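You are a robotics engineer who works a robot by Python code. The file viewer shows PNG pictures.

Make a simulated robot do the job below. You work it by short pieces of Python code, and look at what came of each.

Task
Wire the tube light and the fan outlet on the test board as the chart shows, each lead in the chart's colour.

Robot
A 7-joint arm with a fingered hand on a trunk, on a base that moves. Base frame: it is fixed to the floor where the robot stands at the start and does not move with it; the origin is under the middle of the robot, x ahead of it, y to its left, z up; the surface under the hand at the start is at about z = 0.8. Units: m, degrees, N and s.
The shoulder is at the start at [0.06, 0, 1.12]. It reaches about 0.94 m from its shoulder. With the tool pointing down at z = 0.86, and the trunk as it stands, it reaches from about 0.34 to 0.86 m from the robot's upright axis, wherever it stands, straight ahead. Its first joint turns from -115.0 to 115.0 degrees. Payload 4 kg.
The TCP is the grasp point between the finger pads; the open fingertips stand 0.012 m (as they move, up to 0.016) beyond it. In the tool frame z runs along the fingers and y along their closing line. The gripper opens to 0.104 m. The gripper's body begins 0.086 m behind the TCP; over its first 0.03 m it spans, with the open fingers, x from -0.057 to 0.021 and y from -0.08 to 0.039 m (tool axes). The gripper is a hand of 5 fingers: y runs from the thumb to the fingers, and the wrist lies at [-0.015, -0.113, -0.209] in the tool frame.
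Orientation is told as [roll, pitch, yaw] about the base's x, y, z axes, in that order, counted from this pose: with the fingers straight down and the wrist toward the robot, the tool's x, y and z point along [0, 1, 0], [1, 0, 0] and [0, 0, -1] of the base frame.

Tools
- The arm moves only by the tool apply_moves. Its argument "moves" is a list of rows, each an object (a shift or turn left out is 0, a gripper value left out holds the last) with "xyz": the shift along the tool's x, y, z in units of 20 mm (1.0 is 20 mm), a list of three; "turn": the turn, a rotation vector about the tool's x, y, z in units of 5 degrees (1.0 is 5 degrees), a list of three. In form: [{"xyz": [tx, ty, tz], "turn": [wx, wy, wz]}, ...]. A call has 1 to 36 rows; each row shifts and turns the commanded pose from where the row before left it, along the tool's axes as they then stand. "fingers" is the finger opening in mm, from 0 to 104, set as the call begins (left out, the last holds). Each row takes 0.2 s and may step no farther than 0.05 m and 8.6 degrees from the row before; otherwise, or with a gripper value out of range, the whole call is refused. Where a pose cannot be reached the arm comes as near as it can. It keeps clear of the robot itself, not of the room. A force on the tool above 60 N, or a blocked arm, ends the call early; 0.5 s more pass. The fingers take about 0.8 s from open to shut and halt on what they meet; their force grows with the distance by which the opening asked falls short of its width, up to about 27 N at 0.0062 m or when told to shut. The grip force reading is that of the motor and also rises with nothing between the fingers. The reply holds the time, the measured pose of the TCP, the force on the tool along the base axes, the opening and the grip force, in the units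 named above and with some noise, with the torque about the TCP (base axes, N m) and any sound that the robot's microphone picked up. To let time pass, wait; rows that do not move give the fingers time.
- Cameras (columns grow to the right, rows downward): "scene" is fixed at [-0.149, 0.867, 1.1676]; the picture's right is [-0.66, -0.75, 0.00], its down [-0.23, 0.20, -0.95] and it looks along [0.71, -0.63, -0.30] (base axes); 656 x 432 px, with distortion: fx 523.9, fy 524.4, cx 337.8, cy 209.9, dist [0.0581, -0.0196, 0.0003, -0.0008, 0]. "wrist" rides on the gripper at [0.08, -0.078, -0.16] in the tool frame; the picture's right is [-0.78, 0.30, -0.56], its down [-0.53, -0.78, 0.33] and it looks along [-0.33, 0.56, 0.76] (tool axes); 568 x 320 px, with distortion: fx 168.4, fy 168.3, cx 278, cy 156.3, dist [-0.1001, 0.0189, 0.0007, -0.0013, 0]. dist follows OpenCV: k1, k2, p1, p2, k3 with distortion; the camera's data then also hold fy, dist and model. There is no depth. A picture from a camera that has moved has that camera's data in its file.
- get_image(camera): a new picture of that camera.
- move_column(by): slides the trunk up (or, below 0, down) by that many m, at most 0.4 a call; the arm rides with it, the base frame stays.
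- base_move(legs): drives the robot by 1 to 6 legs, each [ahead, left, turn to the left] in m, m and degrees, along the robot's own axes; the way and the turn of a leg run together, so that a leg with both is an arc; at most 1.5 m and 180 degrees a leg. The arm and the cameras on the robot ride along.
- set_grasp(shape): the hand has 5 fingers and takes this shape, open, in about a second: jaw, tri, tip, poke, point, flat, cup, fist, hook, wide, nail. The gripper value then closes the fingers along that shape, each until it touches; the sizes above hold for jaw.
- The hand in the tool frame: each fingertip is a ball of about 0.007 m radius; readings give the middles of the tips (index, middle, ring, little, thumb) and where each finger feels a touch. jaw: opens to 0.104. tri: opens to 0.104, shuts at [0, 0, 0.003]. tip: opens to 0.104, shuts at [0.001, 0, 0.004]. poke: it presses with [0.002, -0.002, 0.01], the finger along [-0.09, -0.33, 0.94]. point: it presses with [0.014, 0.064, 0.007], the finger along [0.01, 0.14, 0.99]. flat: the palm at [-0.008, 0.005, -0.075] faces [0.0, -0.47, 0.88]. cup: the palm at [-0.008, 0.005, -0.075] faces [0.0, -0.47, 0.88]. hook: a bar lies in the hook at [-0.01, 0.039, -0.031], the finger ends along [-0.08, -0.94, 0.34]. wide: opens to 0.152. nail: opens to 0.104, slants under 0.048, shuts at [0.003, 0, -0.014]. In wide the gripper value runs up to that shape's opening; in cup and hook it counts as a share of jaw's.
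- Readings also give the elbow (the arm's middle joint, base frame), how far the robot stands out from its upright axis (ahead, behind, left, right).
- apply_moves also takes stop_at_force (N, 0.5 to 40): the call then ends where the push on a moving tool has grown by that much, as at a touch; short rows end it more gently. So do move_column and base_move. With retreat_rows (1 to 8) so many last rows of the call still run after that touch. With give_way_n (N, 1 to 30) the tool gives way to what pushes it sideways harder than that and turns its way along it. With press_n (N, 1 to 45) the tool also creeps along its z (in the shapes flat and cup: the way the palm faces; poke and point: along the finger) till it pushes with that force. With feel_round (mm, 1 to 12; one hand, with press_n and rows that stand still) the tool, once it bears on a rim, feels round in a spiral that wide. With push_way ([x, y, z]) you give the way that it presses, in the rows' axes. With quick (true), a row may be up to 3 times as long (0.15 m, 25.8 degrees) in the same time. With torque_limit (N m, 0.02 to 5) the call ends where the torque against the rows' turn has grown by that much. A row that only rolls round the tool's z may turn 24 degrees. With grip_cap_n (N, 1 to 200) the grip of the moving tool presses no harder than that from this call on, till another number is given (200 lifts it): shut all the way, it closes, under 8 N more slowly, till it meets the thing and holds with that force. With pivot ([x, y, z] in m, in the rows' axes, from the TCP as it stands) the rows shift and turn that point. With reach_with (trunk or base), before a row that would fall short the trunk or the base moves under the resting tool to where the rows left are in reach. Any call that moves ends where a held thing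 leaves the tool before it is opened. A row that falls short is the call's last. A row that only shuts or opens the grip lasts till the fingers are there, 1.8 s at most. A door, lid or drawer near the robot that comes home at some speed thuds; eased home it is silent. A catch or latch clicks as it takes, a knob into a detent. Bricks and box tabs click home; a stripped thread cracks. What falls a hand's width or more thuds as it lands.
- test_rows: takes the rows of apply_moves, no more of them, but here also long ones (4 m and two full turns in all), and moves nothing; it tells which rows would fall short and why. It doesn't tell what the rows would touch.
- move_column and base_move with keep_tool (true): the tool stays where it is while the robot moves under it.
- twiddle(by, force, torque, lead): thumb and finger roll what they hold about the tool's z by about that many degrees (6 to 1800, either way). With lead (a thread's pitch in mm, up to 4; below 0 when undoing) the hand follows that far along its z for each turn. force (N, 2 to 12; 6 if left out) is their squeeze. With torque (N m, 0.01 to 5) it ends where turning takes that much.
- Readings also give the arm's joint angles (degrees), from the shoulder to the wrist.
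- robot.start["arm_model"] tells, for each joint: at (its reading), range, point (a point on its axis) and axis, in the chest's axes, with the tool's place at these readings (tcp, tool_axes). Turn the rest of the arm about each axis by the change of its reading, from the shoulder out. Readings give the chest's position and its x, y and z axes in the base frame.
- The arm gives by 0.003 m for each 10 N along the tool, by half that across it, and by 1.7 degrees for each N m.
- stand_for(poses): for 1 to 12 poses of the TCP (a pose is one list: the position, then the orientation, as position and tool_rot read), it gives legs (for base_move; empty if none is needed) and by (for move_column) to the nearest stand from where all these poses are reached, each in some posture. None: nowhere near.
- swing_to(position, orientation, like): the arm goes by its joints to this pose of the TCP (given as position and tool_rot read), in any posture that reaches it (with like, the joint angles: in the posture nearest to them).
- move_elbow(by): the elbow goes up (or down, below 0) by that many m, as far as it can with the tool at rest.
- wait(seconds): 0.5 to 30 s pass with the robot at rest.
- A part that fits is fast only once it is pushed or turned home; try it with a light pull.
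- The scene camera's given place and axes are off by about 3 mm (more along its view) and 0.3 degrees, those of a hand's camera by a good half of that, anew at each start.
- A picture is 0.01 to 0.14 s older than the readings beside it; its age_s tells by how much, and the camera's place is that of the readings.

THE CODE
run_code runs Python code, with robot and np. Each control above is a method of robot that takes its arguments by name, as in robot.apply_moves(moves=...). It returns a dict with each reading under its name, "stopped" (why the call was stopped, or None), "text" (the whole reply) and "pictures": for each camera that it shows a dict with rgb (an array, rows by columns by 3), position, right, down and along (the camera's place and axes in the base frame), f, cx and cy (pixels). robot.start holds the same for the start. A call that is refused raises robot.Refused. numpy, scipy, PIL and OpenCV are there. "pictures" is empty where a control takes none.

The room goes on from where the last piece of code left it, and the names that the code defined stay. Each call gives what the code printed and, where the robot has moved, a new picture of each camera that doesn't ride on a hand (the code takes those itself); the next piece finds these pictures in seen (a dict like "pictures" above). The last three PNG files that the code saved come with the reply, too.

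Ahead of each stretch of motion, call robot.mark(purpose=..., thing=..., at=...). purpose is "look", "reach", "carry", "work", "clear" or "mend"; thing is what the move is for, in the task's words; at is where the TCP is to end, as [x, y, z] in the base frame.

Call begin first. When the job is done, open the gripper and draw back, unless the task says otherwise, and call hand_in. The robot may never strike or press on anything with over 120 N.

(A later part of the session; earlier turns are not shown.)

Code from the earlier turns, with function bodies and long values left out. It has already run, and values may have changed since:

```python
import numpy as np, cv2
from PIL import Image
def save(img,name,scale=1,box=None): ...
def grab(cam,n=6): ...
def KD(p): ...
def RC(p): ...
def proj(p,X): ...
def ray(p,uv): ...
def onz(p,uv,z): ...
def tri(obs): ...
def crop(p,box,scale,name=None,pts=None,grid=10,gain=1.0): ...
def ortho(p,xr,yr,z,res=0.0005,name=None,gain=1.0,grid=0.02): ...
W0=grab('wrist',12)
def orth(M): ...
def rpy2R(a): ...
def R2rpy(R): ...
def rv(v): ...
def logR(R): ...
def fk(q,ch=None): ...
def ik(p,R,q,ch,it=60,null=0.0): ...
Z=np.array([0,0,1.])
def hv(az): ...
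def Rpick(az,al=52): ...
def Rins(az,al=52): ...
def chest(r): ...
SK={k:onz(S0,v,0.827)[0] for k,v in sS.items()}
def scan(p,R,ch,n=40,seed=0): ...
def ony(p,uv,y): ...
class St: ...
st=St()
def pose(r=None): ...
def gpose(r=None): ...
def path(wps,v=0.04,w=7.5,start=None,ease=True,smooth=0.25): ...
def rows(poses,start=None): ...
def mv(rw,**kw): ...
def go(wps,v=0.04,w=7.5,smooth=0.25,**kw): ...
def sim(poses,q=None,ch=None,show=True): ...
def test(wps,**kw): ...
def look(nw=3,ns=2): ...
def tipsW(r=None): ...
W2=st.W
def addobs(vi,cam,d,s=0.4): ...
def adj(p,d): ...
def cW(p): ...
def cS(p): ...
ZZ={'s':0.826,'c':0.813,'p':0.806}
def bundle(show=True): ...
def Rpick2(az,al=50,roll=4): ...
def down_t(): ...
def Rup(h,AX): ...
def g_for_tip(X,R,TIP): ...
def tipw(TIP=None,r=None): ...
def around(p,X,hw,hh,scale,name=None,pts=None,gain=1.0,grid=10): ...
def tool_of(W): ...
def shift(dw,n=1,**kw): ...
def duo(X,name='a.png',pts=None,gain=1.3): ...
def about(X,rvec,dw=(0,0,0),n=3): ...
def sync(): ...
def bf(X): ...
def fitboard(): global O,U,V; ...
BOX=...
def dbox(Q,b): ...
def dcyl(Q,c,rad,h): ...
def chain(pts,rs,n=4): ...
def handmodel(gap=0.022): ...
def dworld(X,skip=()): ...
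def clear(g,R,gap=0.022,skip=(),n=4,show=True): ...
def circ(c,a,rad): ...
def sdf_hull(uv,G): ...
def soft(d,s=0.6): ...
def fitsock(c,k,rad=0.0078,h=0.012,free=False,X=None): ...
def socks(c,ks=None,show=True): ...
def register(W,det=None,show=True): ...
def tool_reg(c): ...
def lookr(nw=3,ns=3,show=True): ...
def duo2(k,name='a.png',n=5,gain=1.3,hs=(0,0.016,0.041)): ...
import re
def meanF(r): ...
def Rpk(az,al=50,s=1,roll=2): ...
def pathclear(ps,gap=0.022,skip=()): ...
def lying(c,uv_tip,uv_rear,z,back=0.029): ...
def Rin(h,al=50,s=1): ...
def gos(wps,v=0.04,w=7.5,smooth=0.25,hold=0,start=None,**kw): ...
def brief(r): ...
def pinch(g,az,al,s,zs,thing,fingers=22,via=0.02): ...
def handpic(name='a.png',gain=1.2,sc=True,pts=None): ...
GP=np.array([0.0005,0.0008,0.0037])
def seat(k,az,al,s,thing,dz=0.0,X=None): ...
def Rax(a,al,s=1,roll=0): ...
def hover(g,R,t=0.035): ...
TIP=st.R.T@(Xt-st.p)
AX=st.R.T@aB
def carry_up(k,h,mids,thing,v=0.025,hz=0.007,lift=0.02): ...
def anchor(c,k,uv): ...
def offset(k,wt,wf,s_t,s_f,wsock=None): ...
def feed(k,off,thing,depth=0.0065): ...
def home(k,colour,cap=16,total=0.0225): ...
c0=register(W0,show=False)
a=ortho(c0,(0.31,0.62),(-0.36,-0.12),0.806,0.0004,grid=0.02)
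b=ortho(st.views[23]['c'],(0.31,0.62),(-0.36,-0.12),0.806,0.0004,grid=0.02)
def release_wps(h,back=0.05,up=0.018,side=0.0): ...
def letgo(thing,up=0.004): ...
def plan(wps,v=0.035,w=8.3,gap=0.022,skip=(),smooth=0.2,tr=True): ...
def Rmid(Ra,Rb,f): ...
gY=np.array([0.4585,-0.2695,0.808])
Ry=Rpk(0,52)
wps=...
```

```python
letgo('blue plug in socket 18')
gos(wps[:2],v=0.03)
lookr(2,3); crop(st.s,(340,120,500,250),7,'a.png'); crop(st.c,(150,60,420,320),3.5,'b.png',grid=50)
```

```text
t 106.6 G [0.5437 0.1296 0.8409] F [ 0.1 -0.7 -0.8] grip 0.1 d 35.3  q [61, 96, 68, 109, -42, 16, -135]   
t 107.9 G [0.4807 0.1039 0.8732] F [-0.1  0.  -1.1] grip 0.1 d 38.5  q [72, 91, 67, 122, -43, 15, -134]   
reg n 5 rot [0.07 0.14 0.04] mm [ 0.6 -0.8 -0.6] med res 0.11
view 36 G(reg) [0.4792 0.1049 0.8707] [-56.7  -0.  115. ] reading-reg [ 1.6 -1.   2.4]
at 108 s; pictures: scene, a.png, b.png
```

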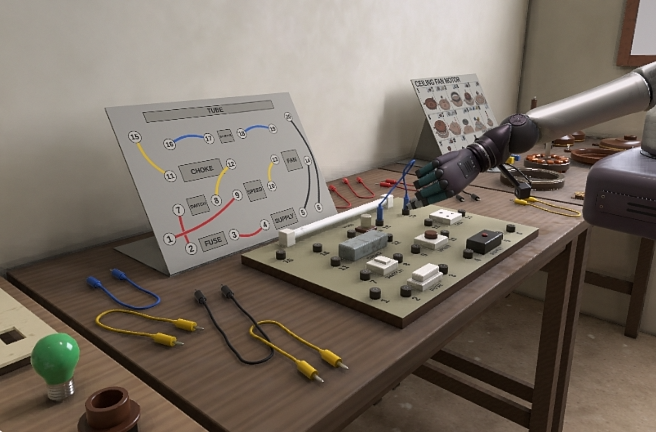

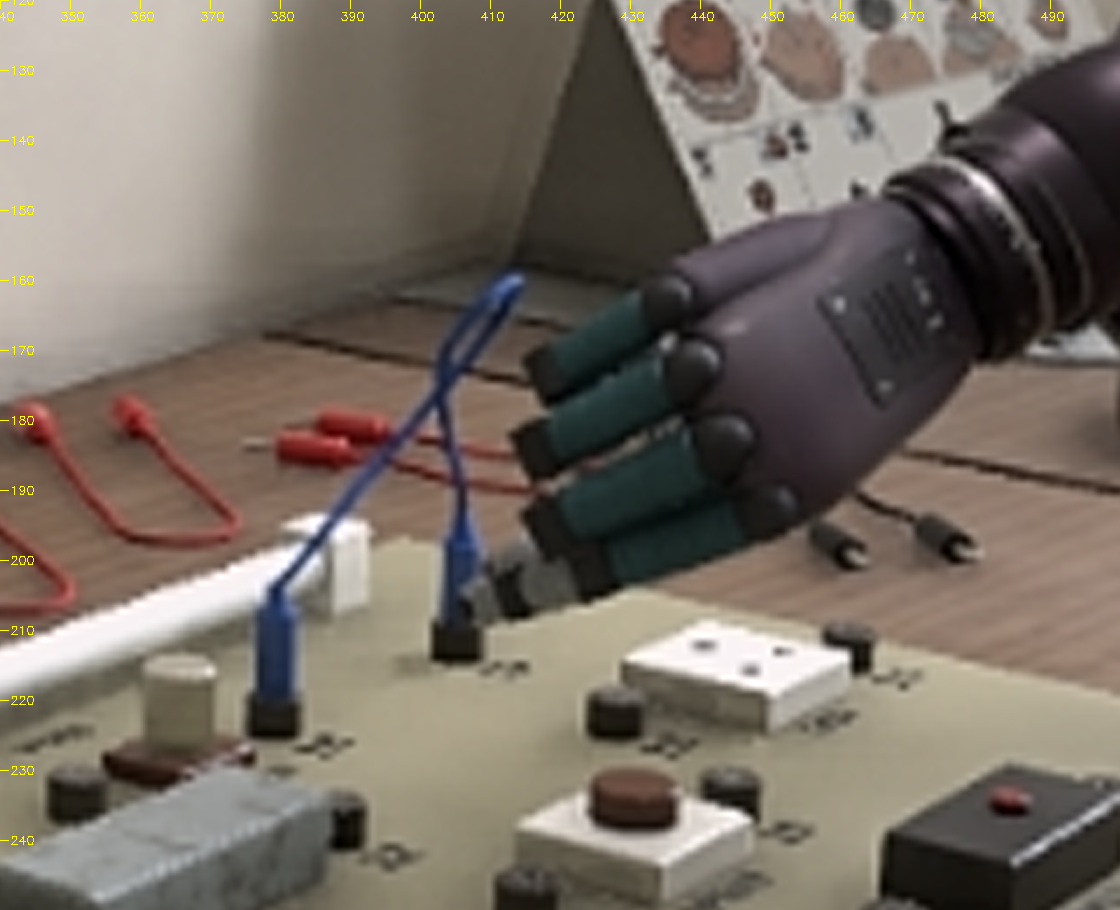

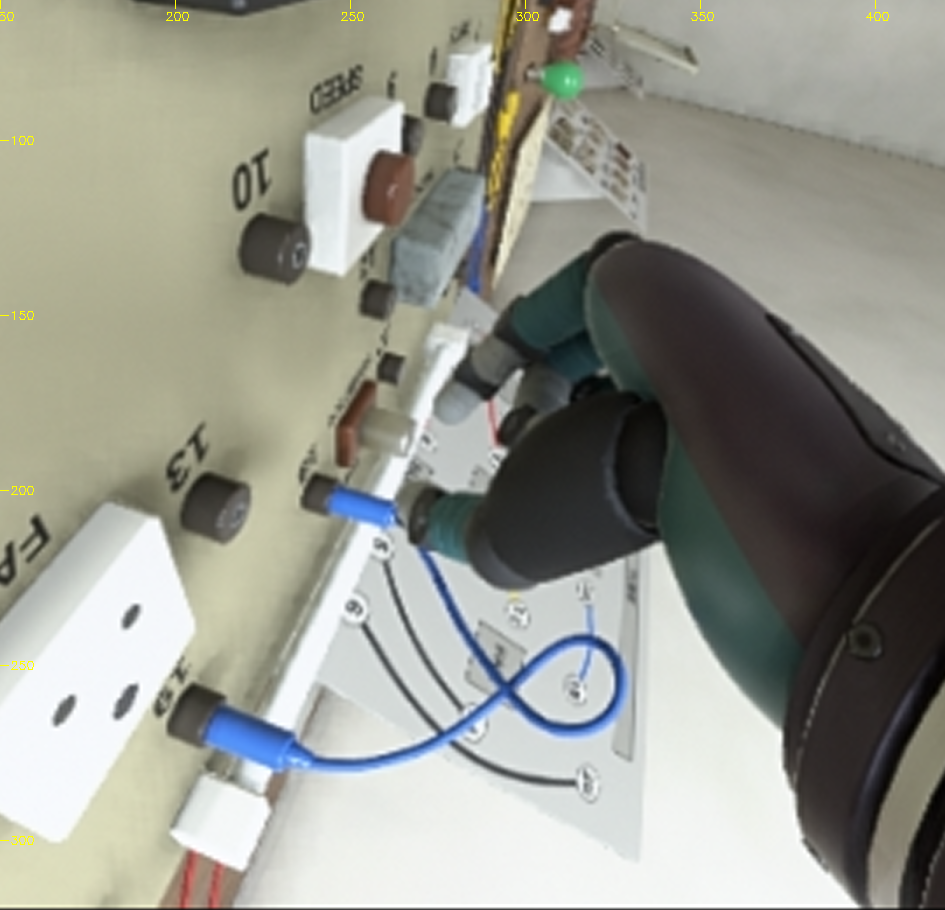

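```python
robot.mark(purpose='reach',thing='yellow lead, first plug',at=[0.4585,-0.2695,0.81])
gos(wps[2:],v=0.035,w=8.3,smooth=0.2)
lookr(3,2); Image.fromarray(around(st.c,gY,45,35,11,gain=1.1)).save('a.png')
```

```text
t 115.1 G [ 0.4514 -0.2595  0.8414] F [-0.1 -0.2 -0.1] grip 0.0 d 38.5  q [85, 77, 57, 127, 26, -70, -9]   
register: few sockets []
view 37 G(reg) [ 0.4543 -0.2582  0.841 ] [ 37.9   2.1 -90.1] reading-reg [-2.9 -1.3  0.4]
at 115 s; pictures: scene, a.png
```

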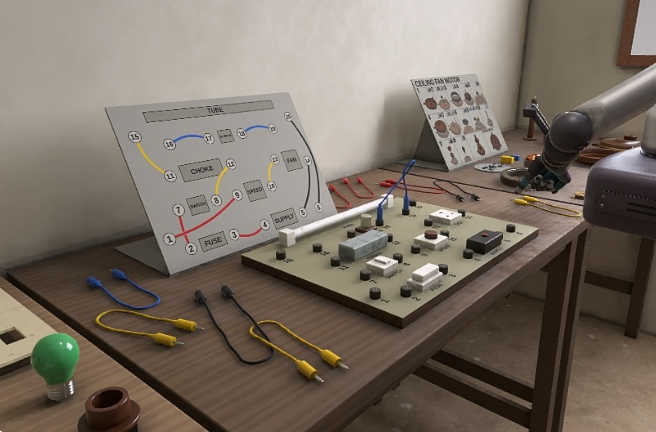

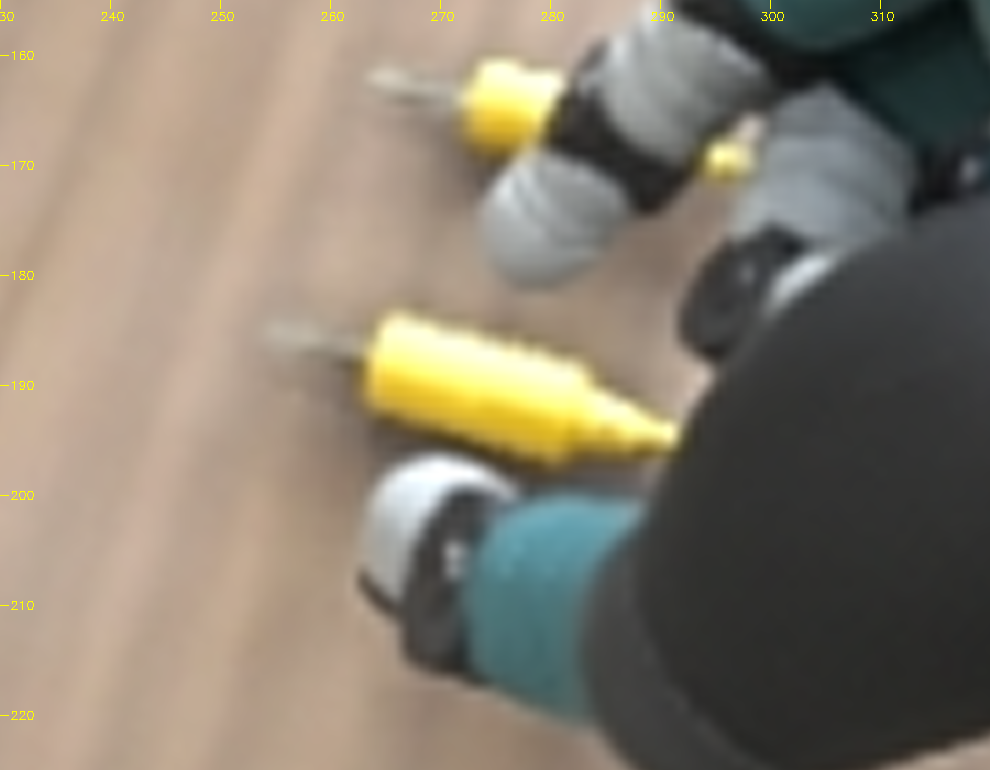

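```python
BOX['cord1819']=(.228,.258,.088,.2,.045,.125)
g,az=lying(st.c,(254.2,185),(281.5,192.6),0.806)
pinch(g,az,52,1,0.80,'yellow lead, first plug')
lookr(2,0); handpic(sc=False)
for a_ in (90,110,130,150): print(a_,end=' '); clear(SK[13]+[0,0,0.007],Rpk(a_,52),0.012,skip=('s13',),n=3)
for h in (170,190,210): print(h,end=' '); clear(SK[13]+[0,0,0.012],Rin(h,52),0.012,skip=('s13',),n=3)
```

```text
az 359.4 len 40.0 pinch [ 0.4612 -0.2686  0.806 ]
t 116.5 G [ 0.4585 -0.2692  0.8101] F [0.3 0.  2.6] grip 0.0 d 36.7 touch I q [84, 82, 54, 123, 21, -68, -8]   
t 117.7 G [ 0.4567 -0.2695  0.8097] F [-0.3 -0.7  2.6] grip 2.9 d 21.2 touch IT q [84, 82, 54, 123, 21, -68, -8]   
register: few sockets []
view 38 G(reg) [ 0.4589 -0.2708  0.8092] [ 38.2   1.7 -90.1] reading-reg [-2.2  1.3  0.5]
90 [(9.1, 'curl', 'fan'), (12.3, 'index', 'cord1819'), (13.1, 'curl', 'cord1819')]
110 [(-2.0, 'curl', 'cord1819'), (2.1, 'index', 'cord1819'), (5.7, 'palm', 'cord1819')]
130 [(-19.0, 'curl', 'cord1819'), (-7.7, 'palm', 'cord1819'), (-6.9, 'index', 'cord1819')]
150 [(-25.9, 'curl', 'cord1819'), (-15.5, 'palm', 'cord1819'), (-12.1, 'curl', 'p19')]
170 [(8.9, 'tips', 'fan'), (15.0, 'thumb', 'fan'), (23.3, 'index', 'board')]
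190 [(8.4, 'tips', 'fan'), (14.1, 'thumb', 'fan'), (23.3, 'index', 'board')]
210 [(9.1, 'tips', 'fan'), (14.1, 'thumb', 'fan'), (23.3, 'index', 'board')]
at 118 s; pictures: scene, a.png
```

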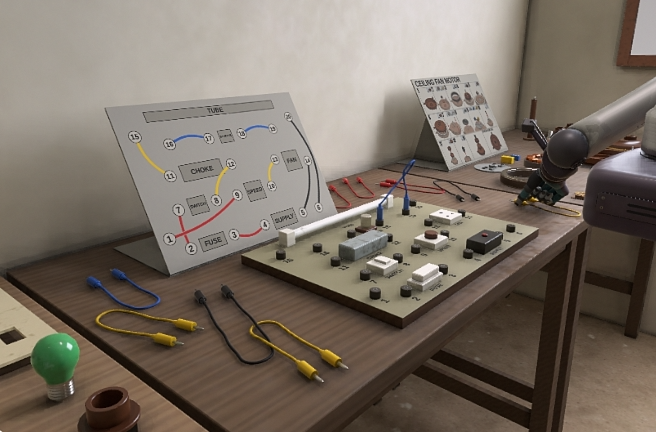

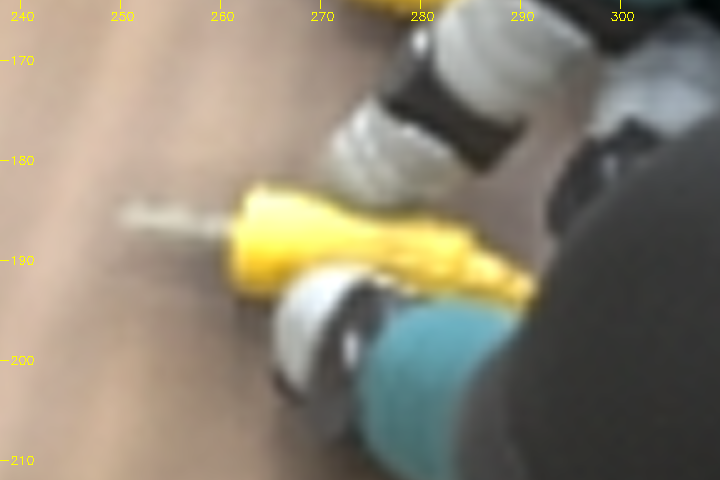

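```python
def carry_level(k,az,mids,thing,v=0.03,al=None,X=None,run=True):
    X=SK[k] if X is None else X; h=st.hold; al=al or h['al']; Rs=Rpk(az,al,h['s'])
    robot.mark(purpose='carry',thing=thing+' to socket %s'%k,at=[float(X[0]),float(X[1]),0.85])
    wps=[(st.g+[0,0,0.012],st.R),(st.g+[0,0,0.03],st.R)]+[(np.array(m),Rpk(a,al,h['s'])) for m,a in mids]+[(X+[0,0,0.028],Rs),(X+[0,0,0.018],Rs)]
    ps=path(wps,v=v,w=8,start=(st.g,st.R),smooth=0.1); sim(ps); pathclear(ps[1:],0.012)
    if run:
        gos(wps[:1],v=0.006); gos(wps[1:],v=v,w=8,smooth=0.12)
    return wps
carry_level(13,85,[((0.41,-0.16,0.858),40),((0.42,-0.03,0.86),70)],'yellow lead, first plug')
lookr(3,3); handpic(pts=[SK[13]])
```

```text
sim n 15 end [ 60.  66.  50. 124. -13. -15. -10.   0.] min [ 60.  62.  47. 124. -15. -67. -10.   0.] max [ 92.  79.  55. 137.  24. -15.  -6.   0.]
path clearance [(10.2, 'tips', 's13', 13), (19.6, 'tips', 's13', 12), (20.1, 'tips', 'fan', 11)]
t 119.0 G [ 0.4597 -0.2685  0.8223] F [-0.6  0.1  0.3] grip 3.5 d 21.2 touch IT q [84, 80, 55, 124, 23, -68, -8]   
t 122.5 G [0.4801 0.0569 0.8485] F [-0.1  0.   0.1] grip 2.4 d 21.2 touch IT q [63, 70, 54, 124, 3, -16, -28]   
reg n 7 rot [-0.11 -0.09 -0.02] mm [-0.4  1.  -1. ] med res 0.04
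view 39 G(reg) [0.4807 0.0584 0.8473] [38.2  2.4 -5.4] reading-reg [-0.5 -1.5  1.2]
at 122 s; pictures: scene, a.png
```

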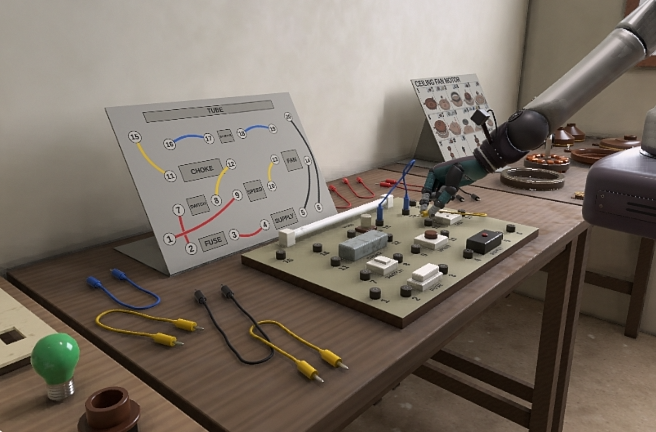

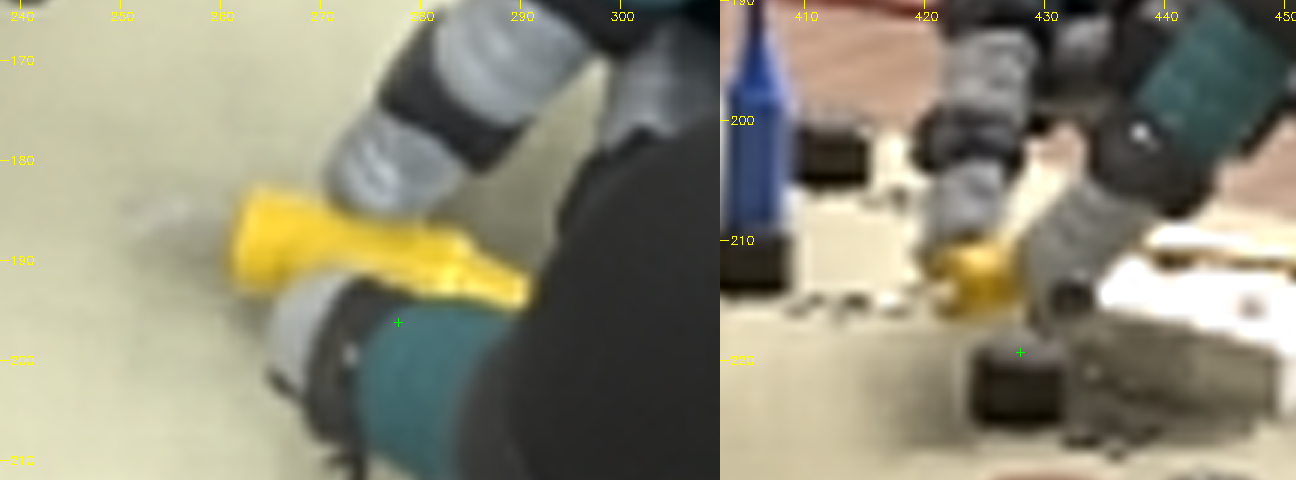

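```python
def pp(r=None):
    f=np.array((r or st.r)['fingertips']); return (f[0]+f[4])/2+[0,0.0003,0]
def seat(k,az,al,thing,dz=0.0,X=None):
    X=SK[k] if X is None else X; a0=st.hold['al']; s=st.hold['s']
    robot.mark(purpose='work',thing=thing+', seat it in the pinch',at=[float(X[0]),float(X[1]),0.838])
    Ra=Rpk(az,a0,s); X=X-Ra[:,1]*(pp()[1]-GP[1]); X[2]=ZZ['s']
    gos([(X+[0,0,0.013],Ra),(X+[0,0,0.0075+dz],Ra)],v=0.005,smooth=0.05)
    gos([(X+[0,0,0.0056+dz],Rpk(az,al,s))],v=0.001,w=7,hold=2,fingers=0,grip_cap_n=2)
    st.hold.update(al=al,az=az); st.cmdg=st.g.copy()
    lookr(4,3); print('pinch above the plug axis, mm: %.1f'%((st.g[2]-ZZ['s']-0.006)*1000),'pp',pp())
    handpic()
print(pp()); seat(13,85,52,'yellow lead, first plug')
```

```text
[ 0.0003 -0.0002  0.0041]
t 123.5 G [0.4798 0.0535 0.8383] F [ 0.5 -1.1  5.7] grip 3.5 d 21.1 touch IT q [64, 72, 53, 124, 2, -16, -29]   
t 124.7 G [0.4805 0.0532 0.8371] F [0.2 0.2 9.2] grip 2.0 d 20.8 touch IT q [64, 72, 53, 123, 1, -16, -29]   
reg n 6 rot [-0.08 -0.05 -0.05] mm [-0.   0.4 -0.2] med res 0.07
view 40 G(reg) [0.4805 0.0538 0.8368] [37.9  1.8 -4.9] reading-reg [-0.1 -0.6  0.2]
pinch above the plug axis, mm: 2.7 pp [ 0.0016 -0.0009  0.004 ]
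at 125 s; pictures: scene, a.png
```

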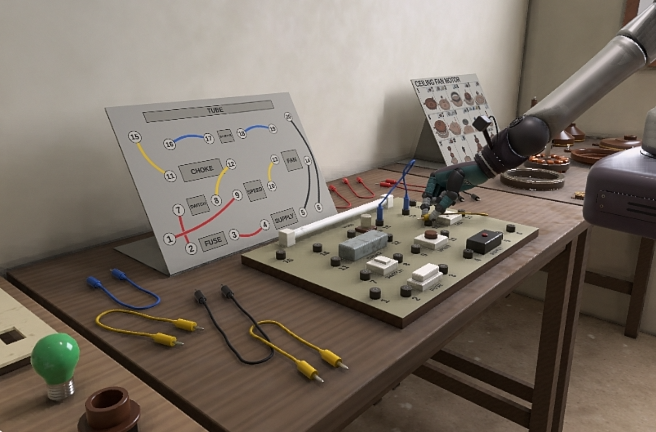

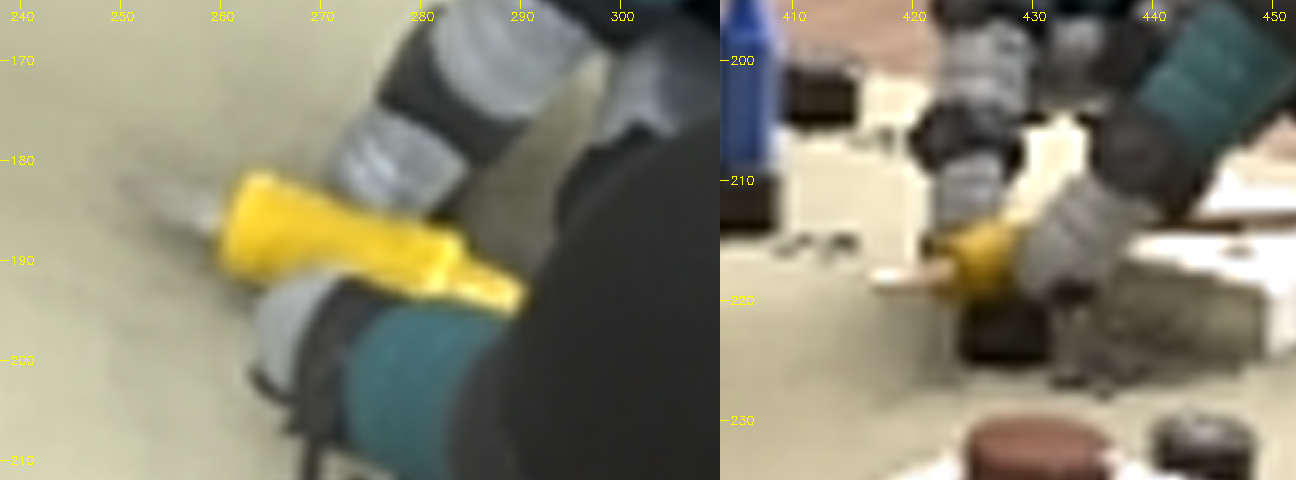

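```python
for l in st.log[-4:]: print(re.search(r'touch: .*',l['text']).group(0), l['fingertips'][0],l['fingertips'][4],l['finger_gap'],l['wrist_torque'])
print(SK[13])
```

```text
touch: [[0.0001, 0.0049, 0.0054], -, -, -, [-0.0013, -0.0051, 0.0048]] [0.0008, 0.0101, 0.0052] [-0.0002, -0.0111, 0.003] 0.0021 [0.01, 0.01, 0.01]
touch: [[-0.0004, 0.0055, 0.006], -, -, -, [-0.001, -0.0047, 0.0046]] [0.0008, 0.0101, 0.0052] [-0.0002, -0.0111, 0.003] 0.0016 [0.01, 0.01, 0.05]
touch: [[0.0001, 0.0052, 0.0058], -, -, -, [0.0004, -0.0064, 0.0047]] [0.0008, 0.0101, 0.0052] [0.0005, -0.011, 0.0031] 0.0024 [0.01, 0.01, -0.02]
touch: [[0.0005, 0.0053, 0.005], -, -, -, [0.0012, -0.0067, 0.005]] [0.0016, 0.0092, 0.0052] [0.0017, -0.0116, 0.0028] 0.0041 [0.03, 0.06, -0.01]
[0.4786 0.0548 0.8281]
at 125 s; pictures: none, as the robot has not moved
```

```python
r=mv(shift([0,0,0.0015],1)+[{'xyz':[0,0,0]}],fingers=10)
lookr(4,3); print('pinch above the plug axis, mm: %.1f'%((st.g[2]-ZZ['s']-0.006)*1000),'pp',pp()); handpic()
```

```text
t 125.6 G [0.4788 0.0536 0.8366] F [ 0.  -0.2  0.2] grip 0.0 d 27.3  q [64, 73, 52, 124, 1, -16, -29]   
reg n 6 rot [-0.11  0.04  0.02] mm [ 0.   0.9 -0.1] med res 0.05
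view 41 G(reg) [0.4798 0.0541 0.8352] [37.8  2.  -4.9] reading-reg [-1.  -0.6  1.3]
pinch above the plug axis, mm: 1.1 pp [ 0.0015 -0.002   0.0046]
at 126 s; pictures: scene, a.png
```

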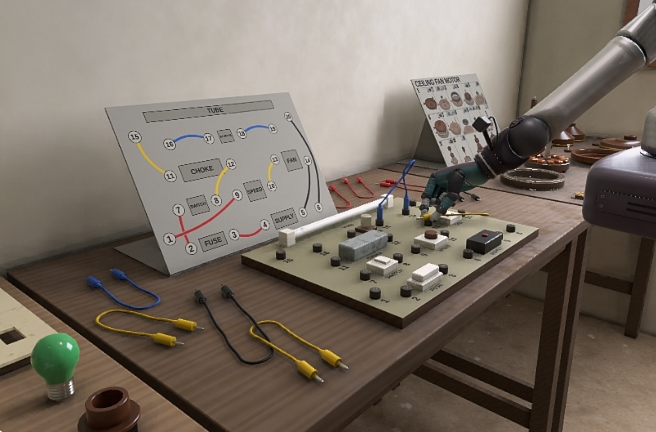

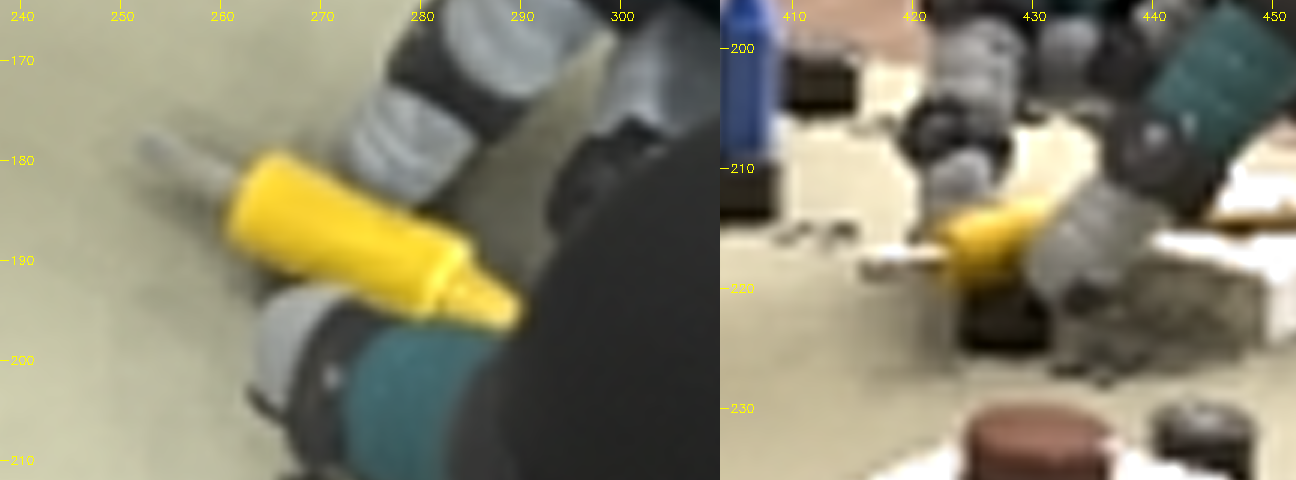

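```python
g,az=lying(st.c,(251.5,177.8),(282,191.5),0.8341)
R=Rpk(az,52); tgt=np.r_[g[:2],0.8352]-R[:,1]*(pp()[1]-GP[1])*0.5
gos([(tgt,R)],v=0.003,w=7)
r=mv([{'xyz':[0,0,0]}]*2,fingers=0,grip_cap_n=6)
lookr(4,3); print('pinch above the plug axis, mm: %.1f'%((st.g[2]-ZZ['s']-0.006)*1000),'pp',pp()); handpic()
```

```text
az 75.5 len 41.2 pinch [0.4807 0.0563 0.8341]
t 127.1 G [0.4825 0.0544 0.836 ] F [-0.1 -0.3  0.3] grip 0.0 d 27.8  q [64, 75, 54, 127, 6, -28, -29]   
t 128.2 G [0.4825 0.0544 0.8358] F [-0.2  0.2  0.3] grip 6.2 d 22.2 touch IT q [64, 75, 54, 127, 6, -28, -29]   
reg n 7 rot [-0.02 -0.12 -0.01] mm [-0.7 -0.1 -1. ] med res 0.07
view 42 G(reg) [0.4822 0.0554 0.8342] [ 38.1   1.5 -14.2] reading-reg [ 0.3 -1.   1.5]
pinch above the plug axis, mm: 0.1 pp [ 0.0018 -0.0007  0.0037]
at 128 s; pictures: scene, a.png
```

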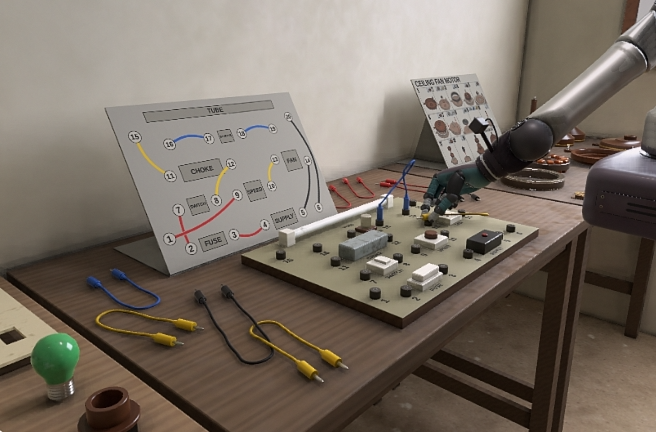

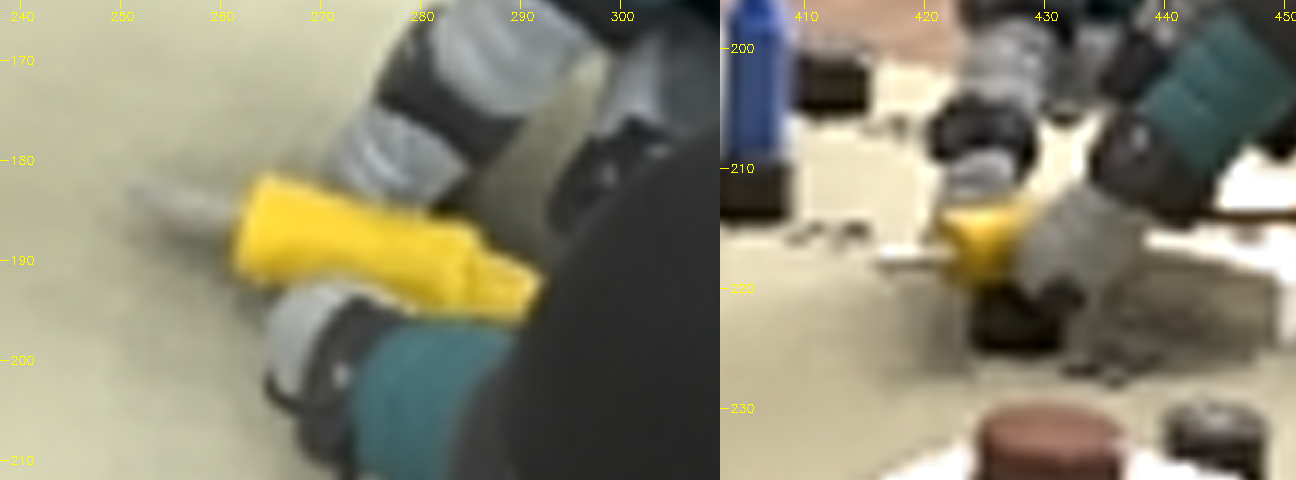

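```python
def inhand(uv_t,uv_r,z=0.8341):
    global TIP,AX
    P=onz(st.c,[uv_t,uv_r],z); Pt=(P-st.p)@st.R; AX=(Pt[0]-Pt[1])/np.linalg.norm(Pt[0]-Pt[1]); TIP=(Pt[0]+Pt[1])/2+AX*0.0205; print('TIP',TIP,'AX',AX,'len',np.linalg.norm(Pt[0]-Pt[1]))
inhand((251,183),(284.5,190.8))
wps=carry_up(13,185,[(SK[13]+[-0.008,0,0.045],0.55)],'yellow lead, first plug',lift=0.015)
gos(wps,v=0.025,w=8,smooth=0.15)
duo2(13,hs=(0,0.007,0.023,0.048),gain=1.1)
```

```text
TIP [ 0.0229 -0.0006  0.0214] AX [ 0.7864 -0.033   0.6168] len 0.04090077076484672
sim n 18 end [ 60.  64.  45. 128. -71. -23. -80.   0.] min [ 60.  63.  45. 128. -71. -28. -80.   0.] max [ 64.  72.  55. 132.   7. -22. -29.   0.]
path clearance [(16.4, 'curl', 'cord1819', 0), (16.5, 'curl', 'cord1819', 1), (17.3, 'curl', 'cord1819', 2)]
[(6.8, 'tips', 'fan'), (11.0, 'thumb', 'fan'), (21.6, 'index', 'board'), (23.9, 'thumb', 'board')]
t 132.4 G [0.4785 0.0539 0.8673] F [ 0.8  0.1 -0.6] grip 6.3 d 22.0 touch IT q [60, 65, 46, 129, -70, -23, -82]   
reg n 5 rot [-0.02  0.14  0.02] mm [-0.3 -0.3 -0.9] med res 0.11
view 43 G(reg) [0.478  0.0553 0.8641] [-52.   -2.1  94.9] reading-reg [ 0.5 -1.4  3.2]
at 132 s; pictures: scene, a.png
```

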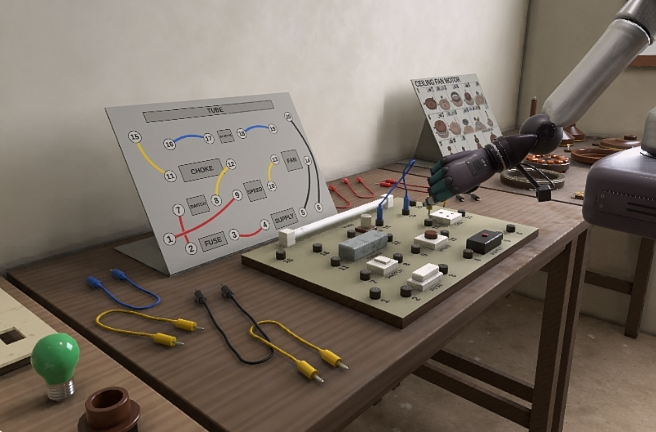

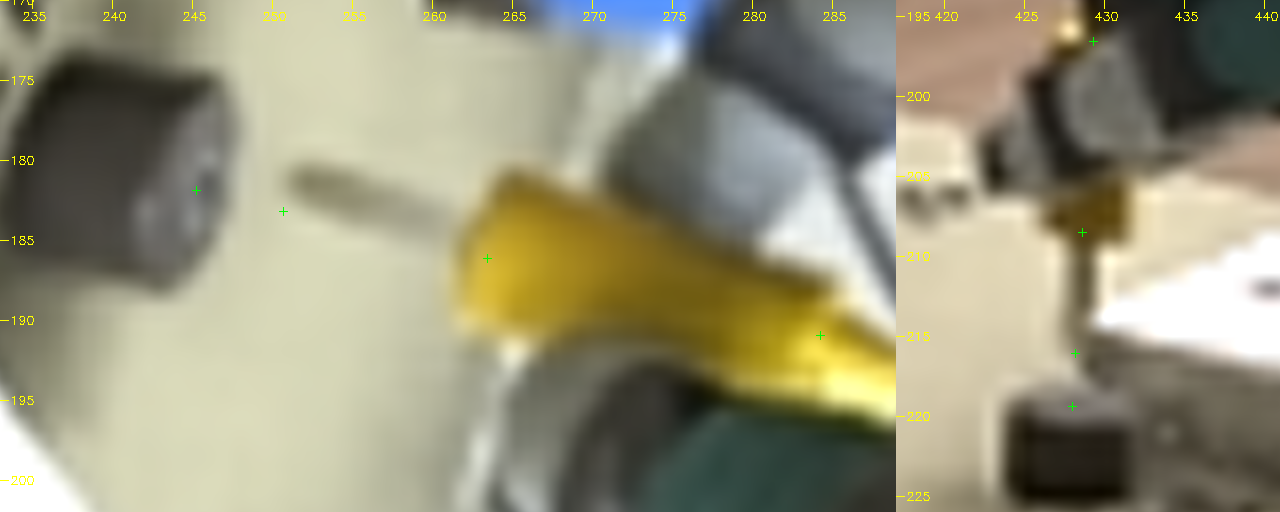

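```python
def offset(k,wt,wf,s_t,s_f,wsock=None):
    if wsock is None:
        o=fitsock(st.c,k,rad=0.008); wsock=o['uv'] if np.abs(o['d']).max()<1.2 else proj(st.c,SK[k])[0]; print('socket residual',np.round(o['d'],2))
    c=anchor(st.c,k,wsock)
    Xt,e=tri([(c,wt),(st.s,s_t)]); Xf,e2=tri([(c,wf),(st.s,s_f)]); a=(Xf-Xt)/np.linalg.norm(Xf-Xt)
    print('tip mm',np.round((Xt-SK[k])*1000,1),e,'lean',np.round(np.degrees(a[:2]),1),'len %.1f'%(1000*np.linalg.norm(Xf-Xt))); return Xt-SK[k],a
def feed(k,off,a,thing,depth=0.0065,f=0.7):
    robot.mark(purpose='work',thing=thing+' into socket %d'%k,at=[float(SK[k][0]),float(SK[k][1]),0.845])
    rvv=np.cross(a,Z)*f
    if np.linalg.norm(rvv)<np.radians(1.5): rvv=np.zeros(3)
    Xt=SK[k]+off; Q=rv(rvv); R=Q@st.R; top=min(off[2],0.003); g1=SK[k]+[0,0,top]+Q@(st.g-Xt)
    ps=[((st.g+g1)/2,rv(rvv/2)@st.R),(g1,R)]+[(g1-Z*(top+depth)*u,R) for u in (0.1,0.35,0.7,1.0)]
    r=mv(rows(ps,start=(st.g,st.R))+[{'xyz':[0,0,0]}]*2); st.depth=depth; st.g,st.R=ps[-1]; return r
def plug_in(k,colour,thing,wt,wf,s_t,s_f,wsock=None,**kw):
    off,a=offset(k,wt,wf,s_t,s_f,wsock)
    if np.linalg.norm(off[:2])>0.007 or np.linalg.norm(a[:2])>0.25: print('too far off, not feeding'); return
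    r=feed(k,off,a,thing,**kw); F=meanF(r)
    if F[2]<5.0 and np.hypot(F[0],F[1])<2.5: r=home(k,colour)
    duo2(k,hs=(0,0.025),gain=1.1)
plug_in(13,'yellow','yellow lead, first plug',(250.8,180.8),(263.7,185.7),(428.3,216),(428.8,208.5))
```

```text
socket residual [-0.03 -0.02]
tip mm [-1.9  1.9  7.4] [array([0.48, 0.26]), array([0.07, 0.31])] lean [ 4.4 -5.7] len 16.0
t 134.0 G [0.4779 0.0547 0.8532] F [-0.1  0.1  2.9] grip 6.1 d 21.6 touch IT q [55, 64, 40, 129, -61, -29, -93]   
t 135.9 G [0.4783 0.0559 0.8406] F [ 0.3  1.  11.4] grip 15.9 d 21.2 touch IT q [54, 67, 39, 128, -61, -30, -96] heard: snap  
reg n 3 rot [0.05 0.08 0.1 ] mm [-0.8 -0.9 -0.8] med res 0.31
view 44 G(reg) [0.4777 0.056  0.8373] [-54.8   1.9  94.9] reading-reg [ 0.5 -0.1  3.3]
at 136 s; pictures: scene, a.png
```

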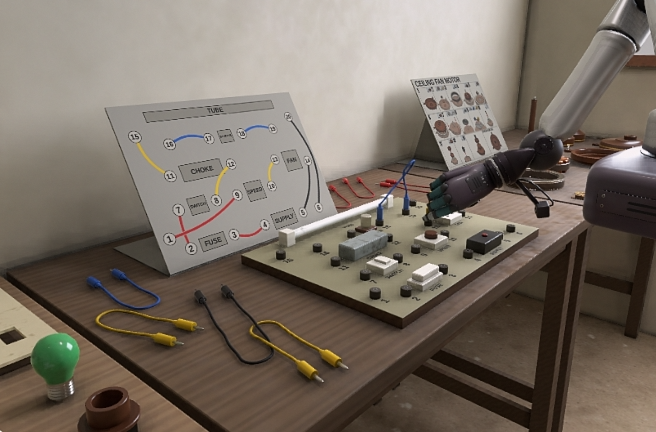

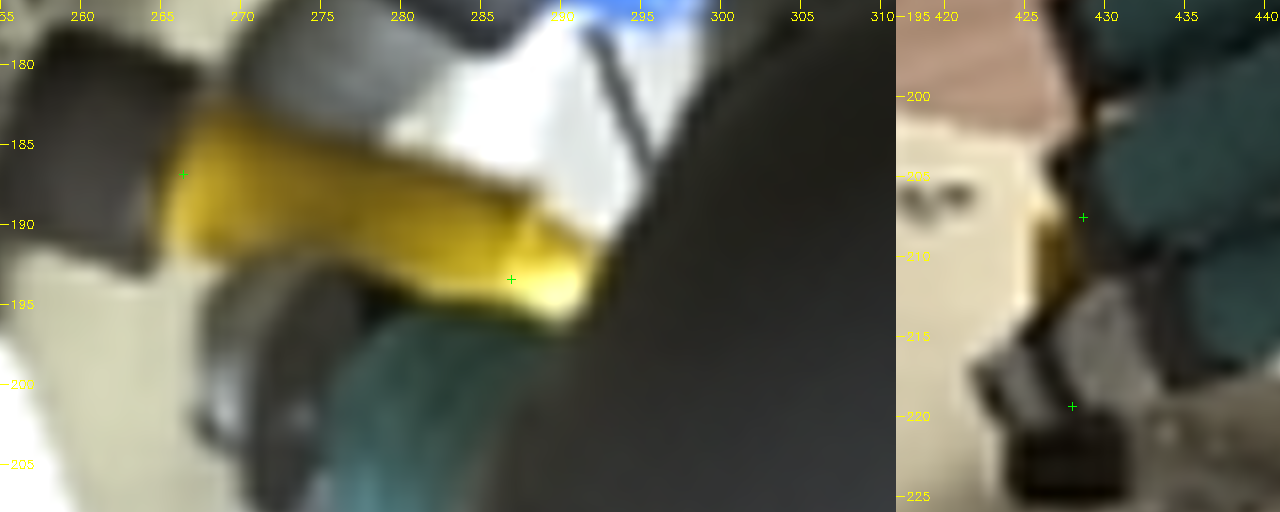

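```python
crop(st.c,(60,120,400,320),4,'a.png',grid=20); crop(st.s,(420,170,570,245),9,'b.png')
```

```text
at 136 s; pictures: a.png, b.png
```

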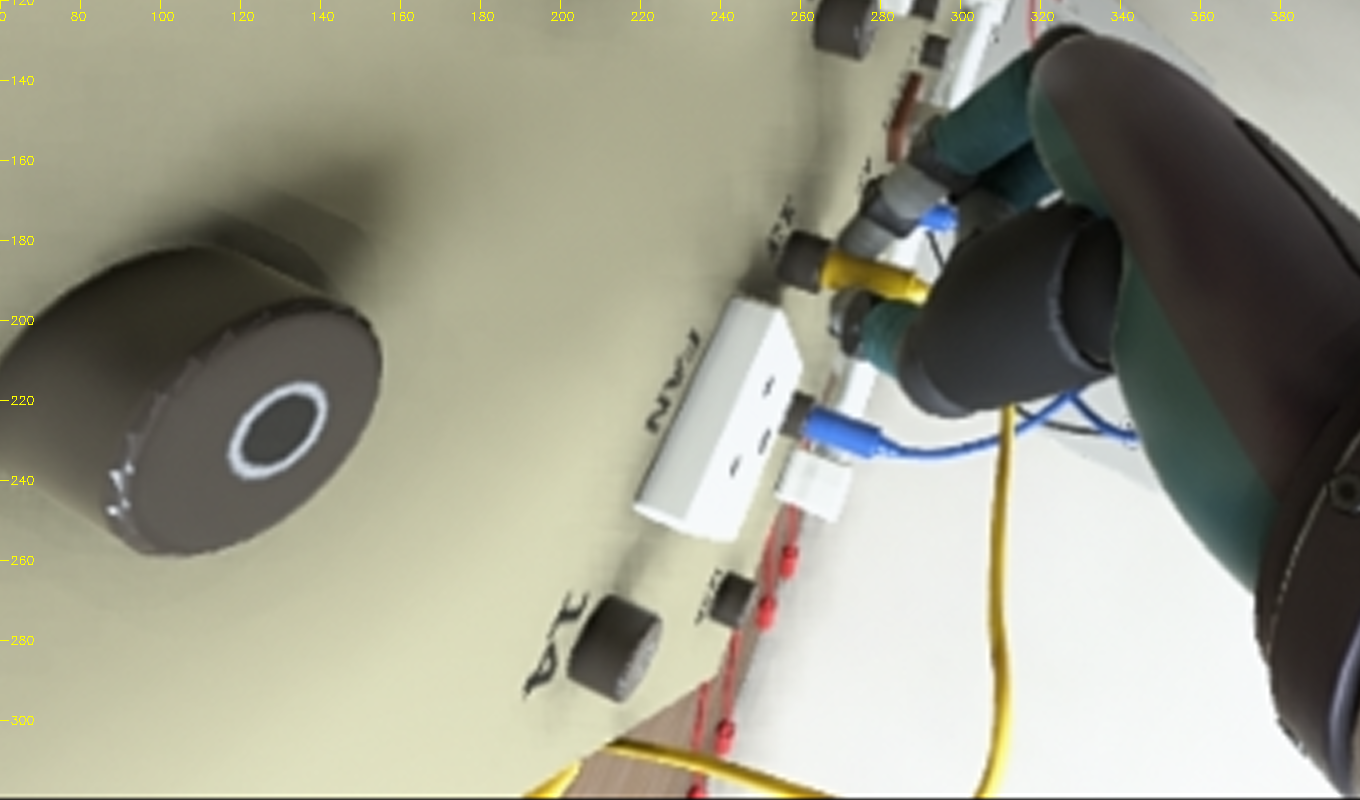

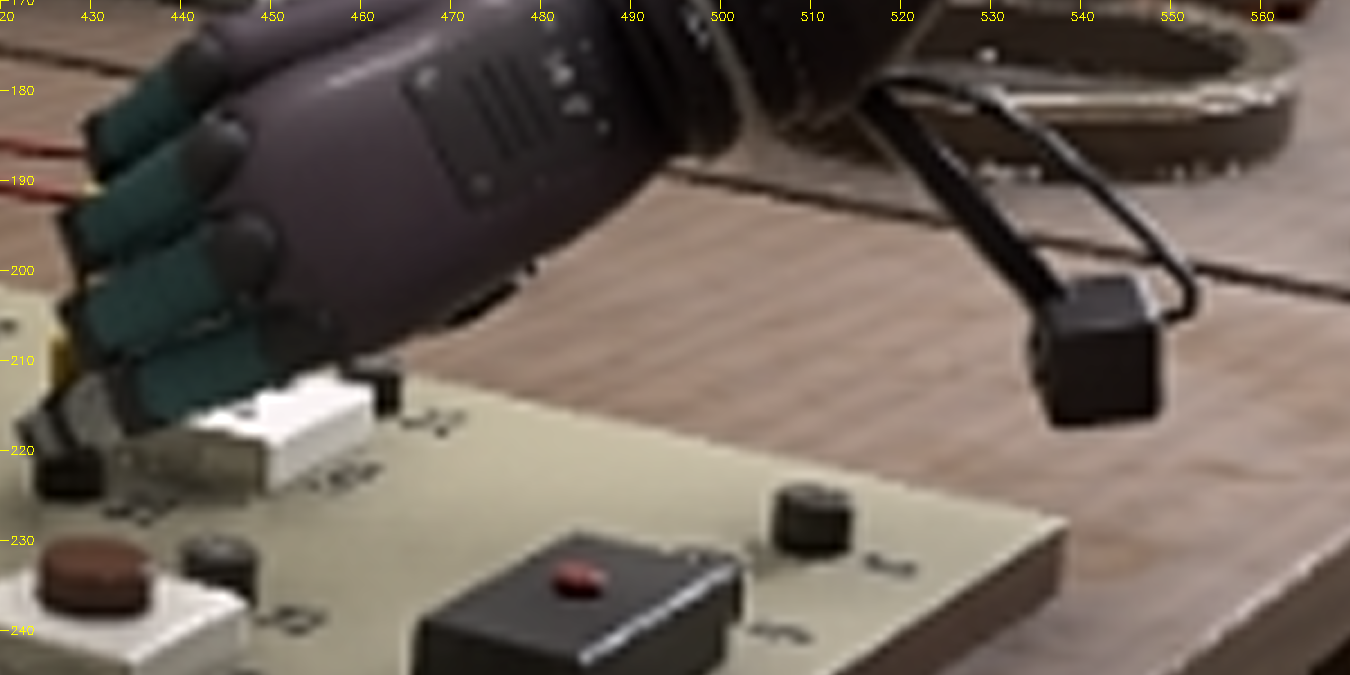

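```python
print(onz(st.c,[(213,306),(204,312),(195,319)],0.812))
letgo('yellow plug in socket 13')
robot.mark(purpose='reach',thing='yellow lead, second plug',at=[0.48,-0.1,0.81])
wps=release_wps(185,0.055,0.025)+[(np.array([0.415,-0.05,0.885]),Rpk(190,105)),(np.array([0.43,-0.13,0.885]),Rpk(200,90))]
ps=plan(wps,skip=('p13','s13'),tr=False)
gos(wps,v=0.035,w=8.3,smooth=0.2)
lookr(3,3); crop(st.c,(150,60,420,300),4.5,'a.png',grid=20); crop(st.s,(390,130,530,240),8,'b.png')
```

```text
[[ 0.5481 -0.0727  0.812 ]
 [ 0.5228 -0.0764  0.812 ]
 [ 0.5043 -0.0801  0.812 ]]
t 136.7 G [0.4797 0.0539 0.8396] F [-0.2  0.   0.3] grip 0.1 d 36.9  q [54, 66, 39, 128, -61, -29, -95]   
sim n 10 end [  12.   48.  -22.   94. -142.  -76.   17.    0.] min [  12.   36.  -22.   94. -143.  -76.  -96.    0.] max [ 66.  65.  45. 136. -61. -17.  18.   0.]
path clearance [(10.1, 'tips', 'fan', 0), (25.3, 'tips', 'fan', 1), (38.6, 'tips', 'fan', 2)]
t 139.6 G [ 0.4288 -0.1328  0.8876] F [-0.7  0.5 -0.3] grip 0.1 d 37.7  q [26, 45, -4, 94, -154, -71, 26]   
reg n 11 rot [0.04 0.08 0.02] mm [ 0.2 -0.6 -0.2] med res 0.11
view 45 G(reg) [ 0.4293 -0.1325  0.8869] [  0.3   2.1 109.7] reading-reg [-0.5 -0.3  0.7]
at 140 s; pictures: scene, a.png, b.png
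```

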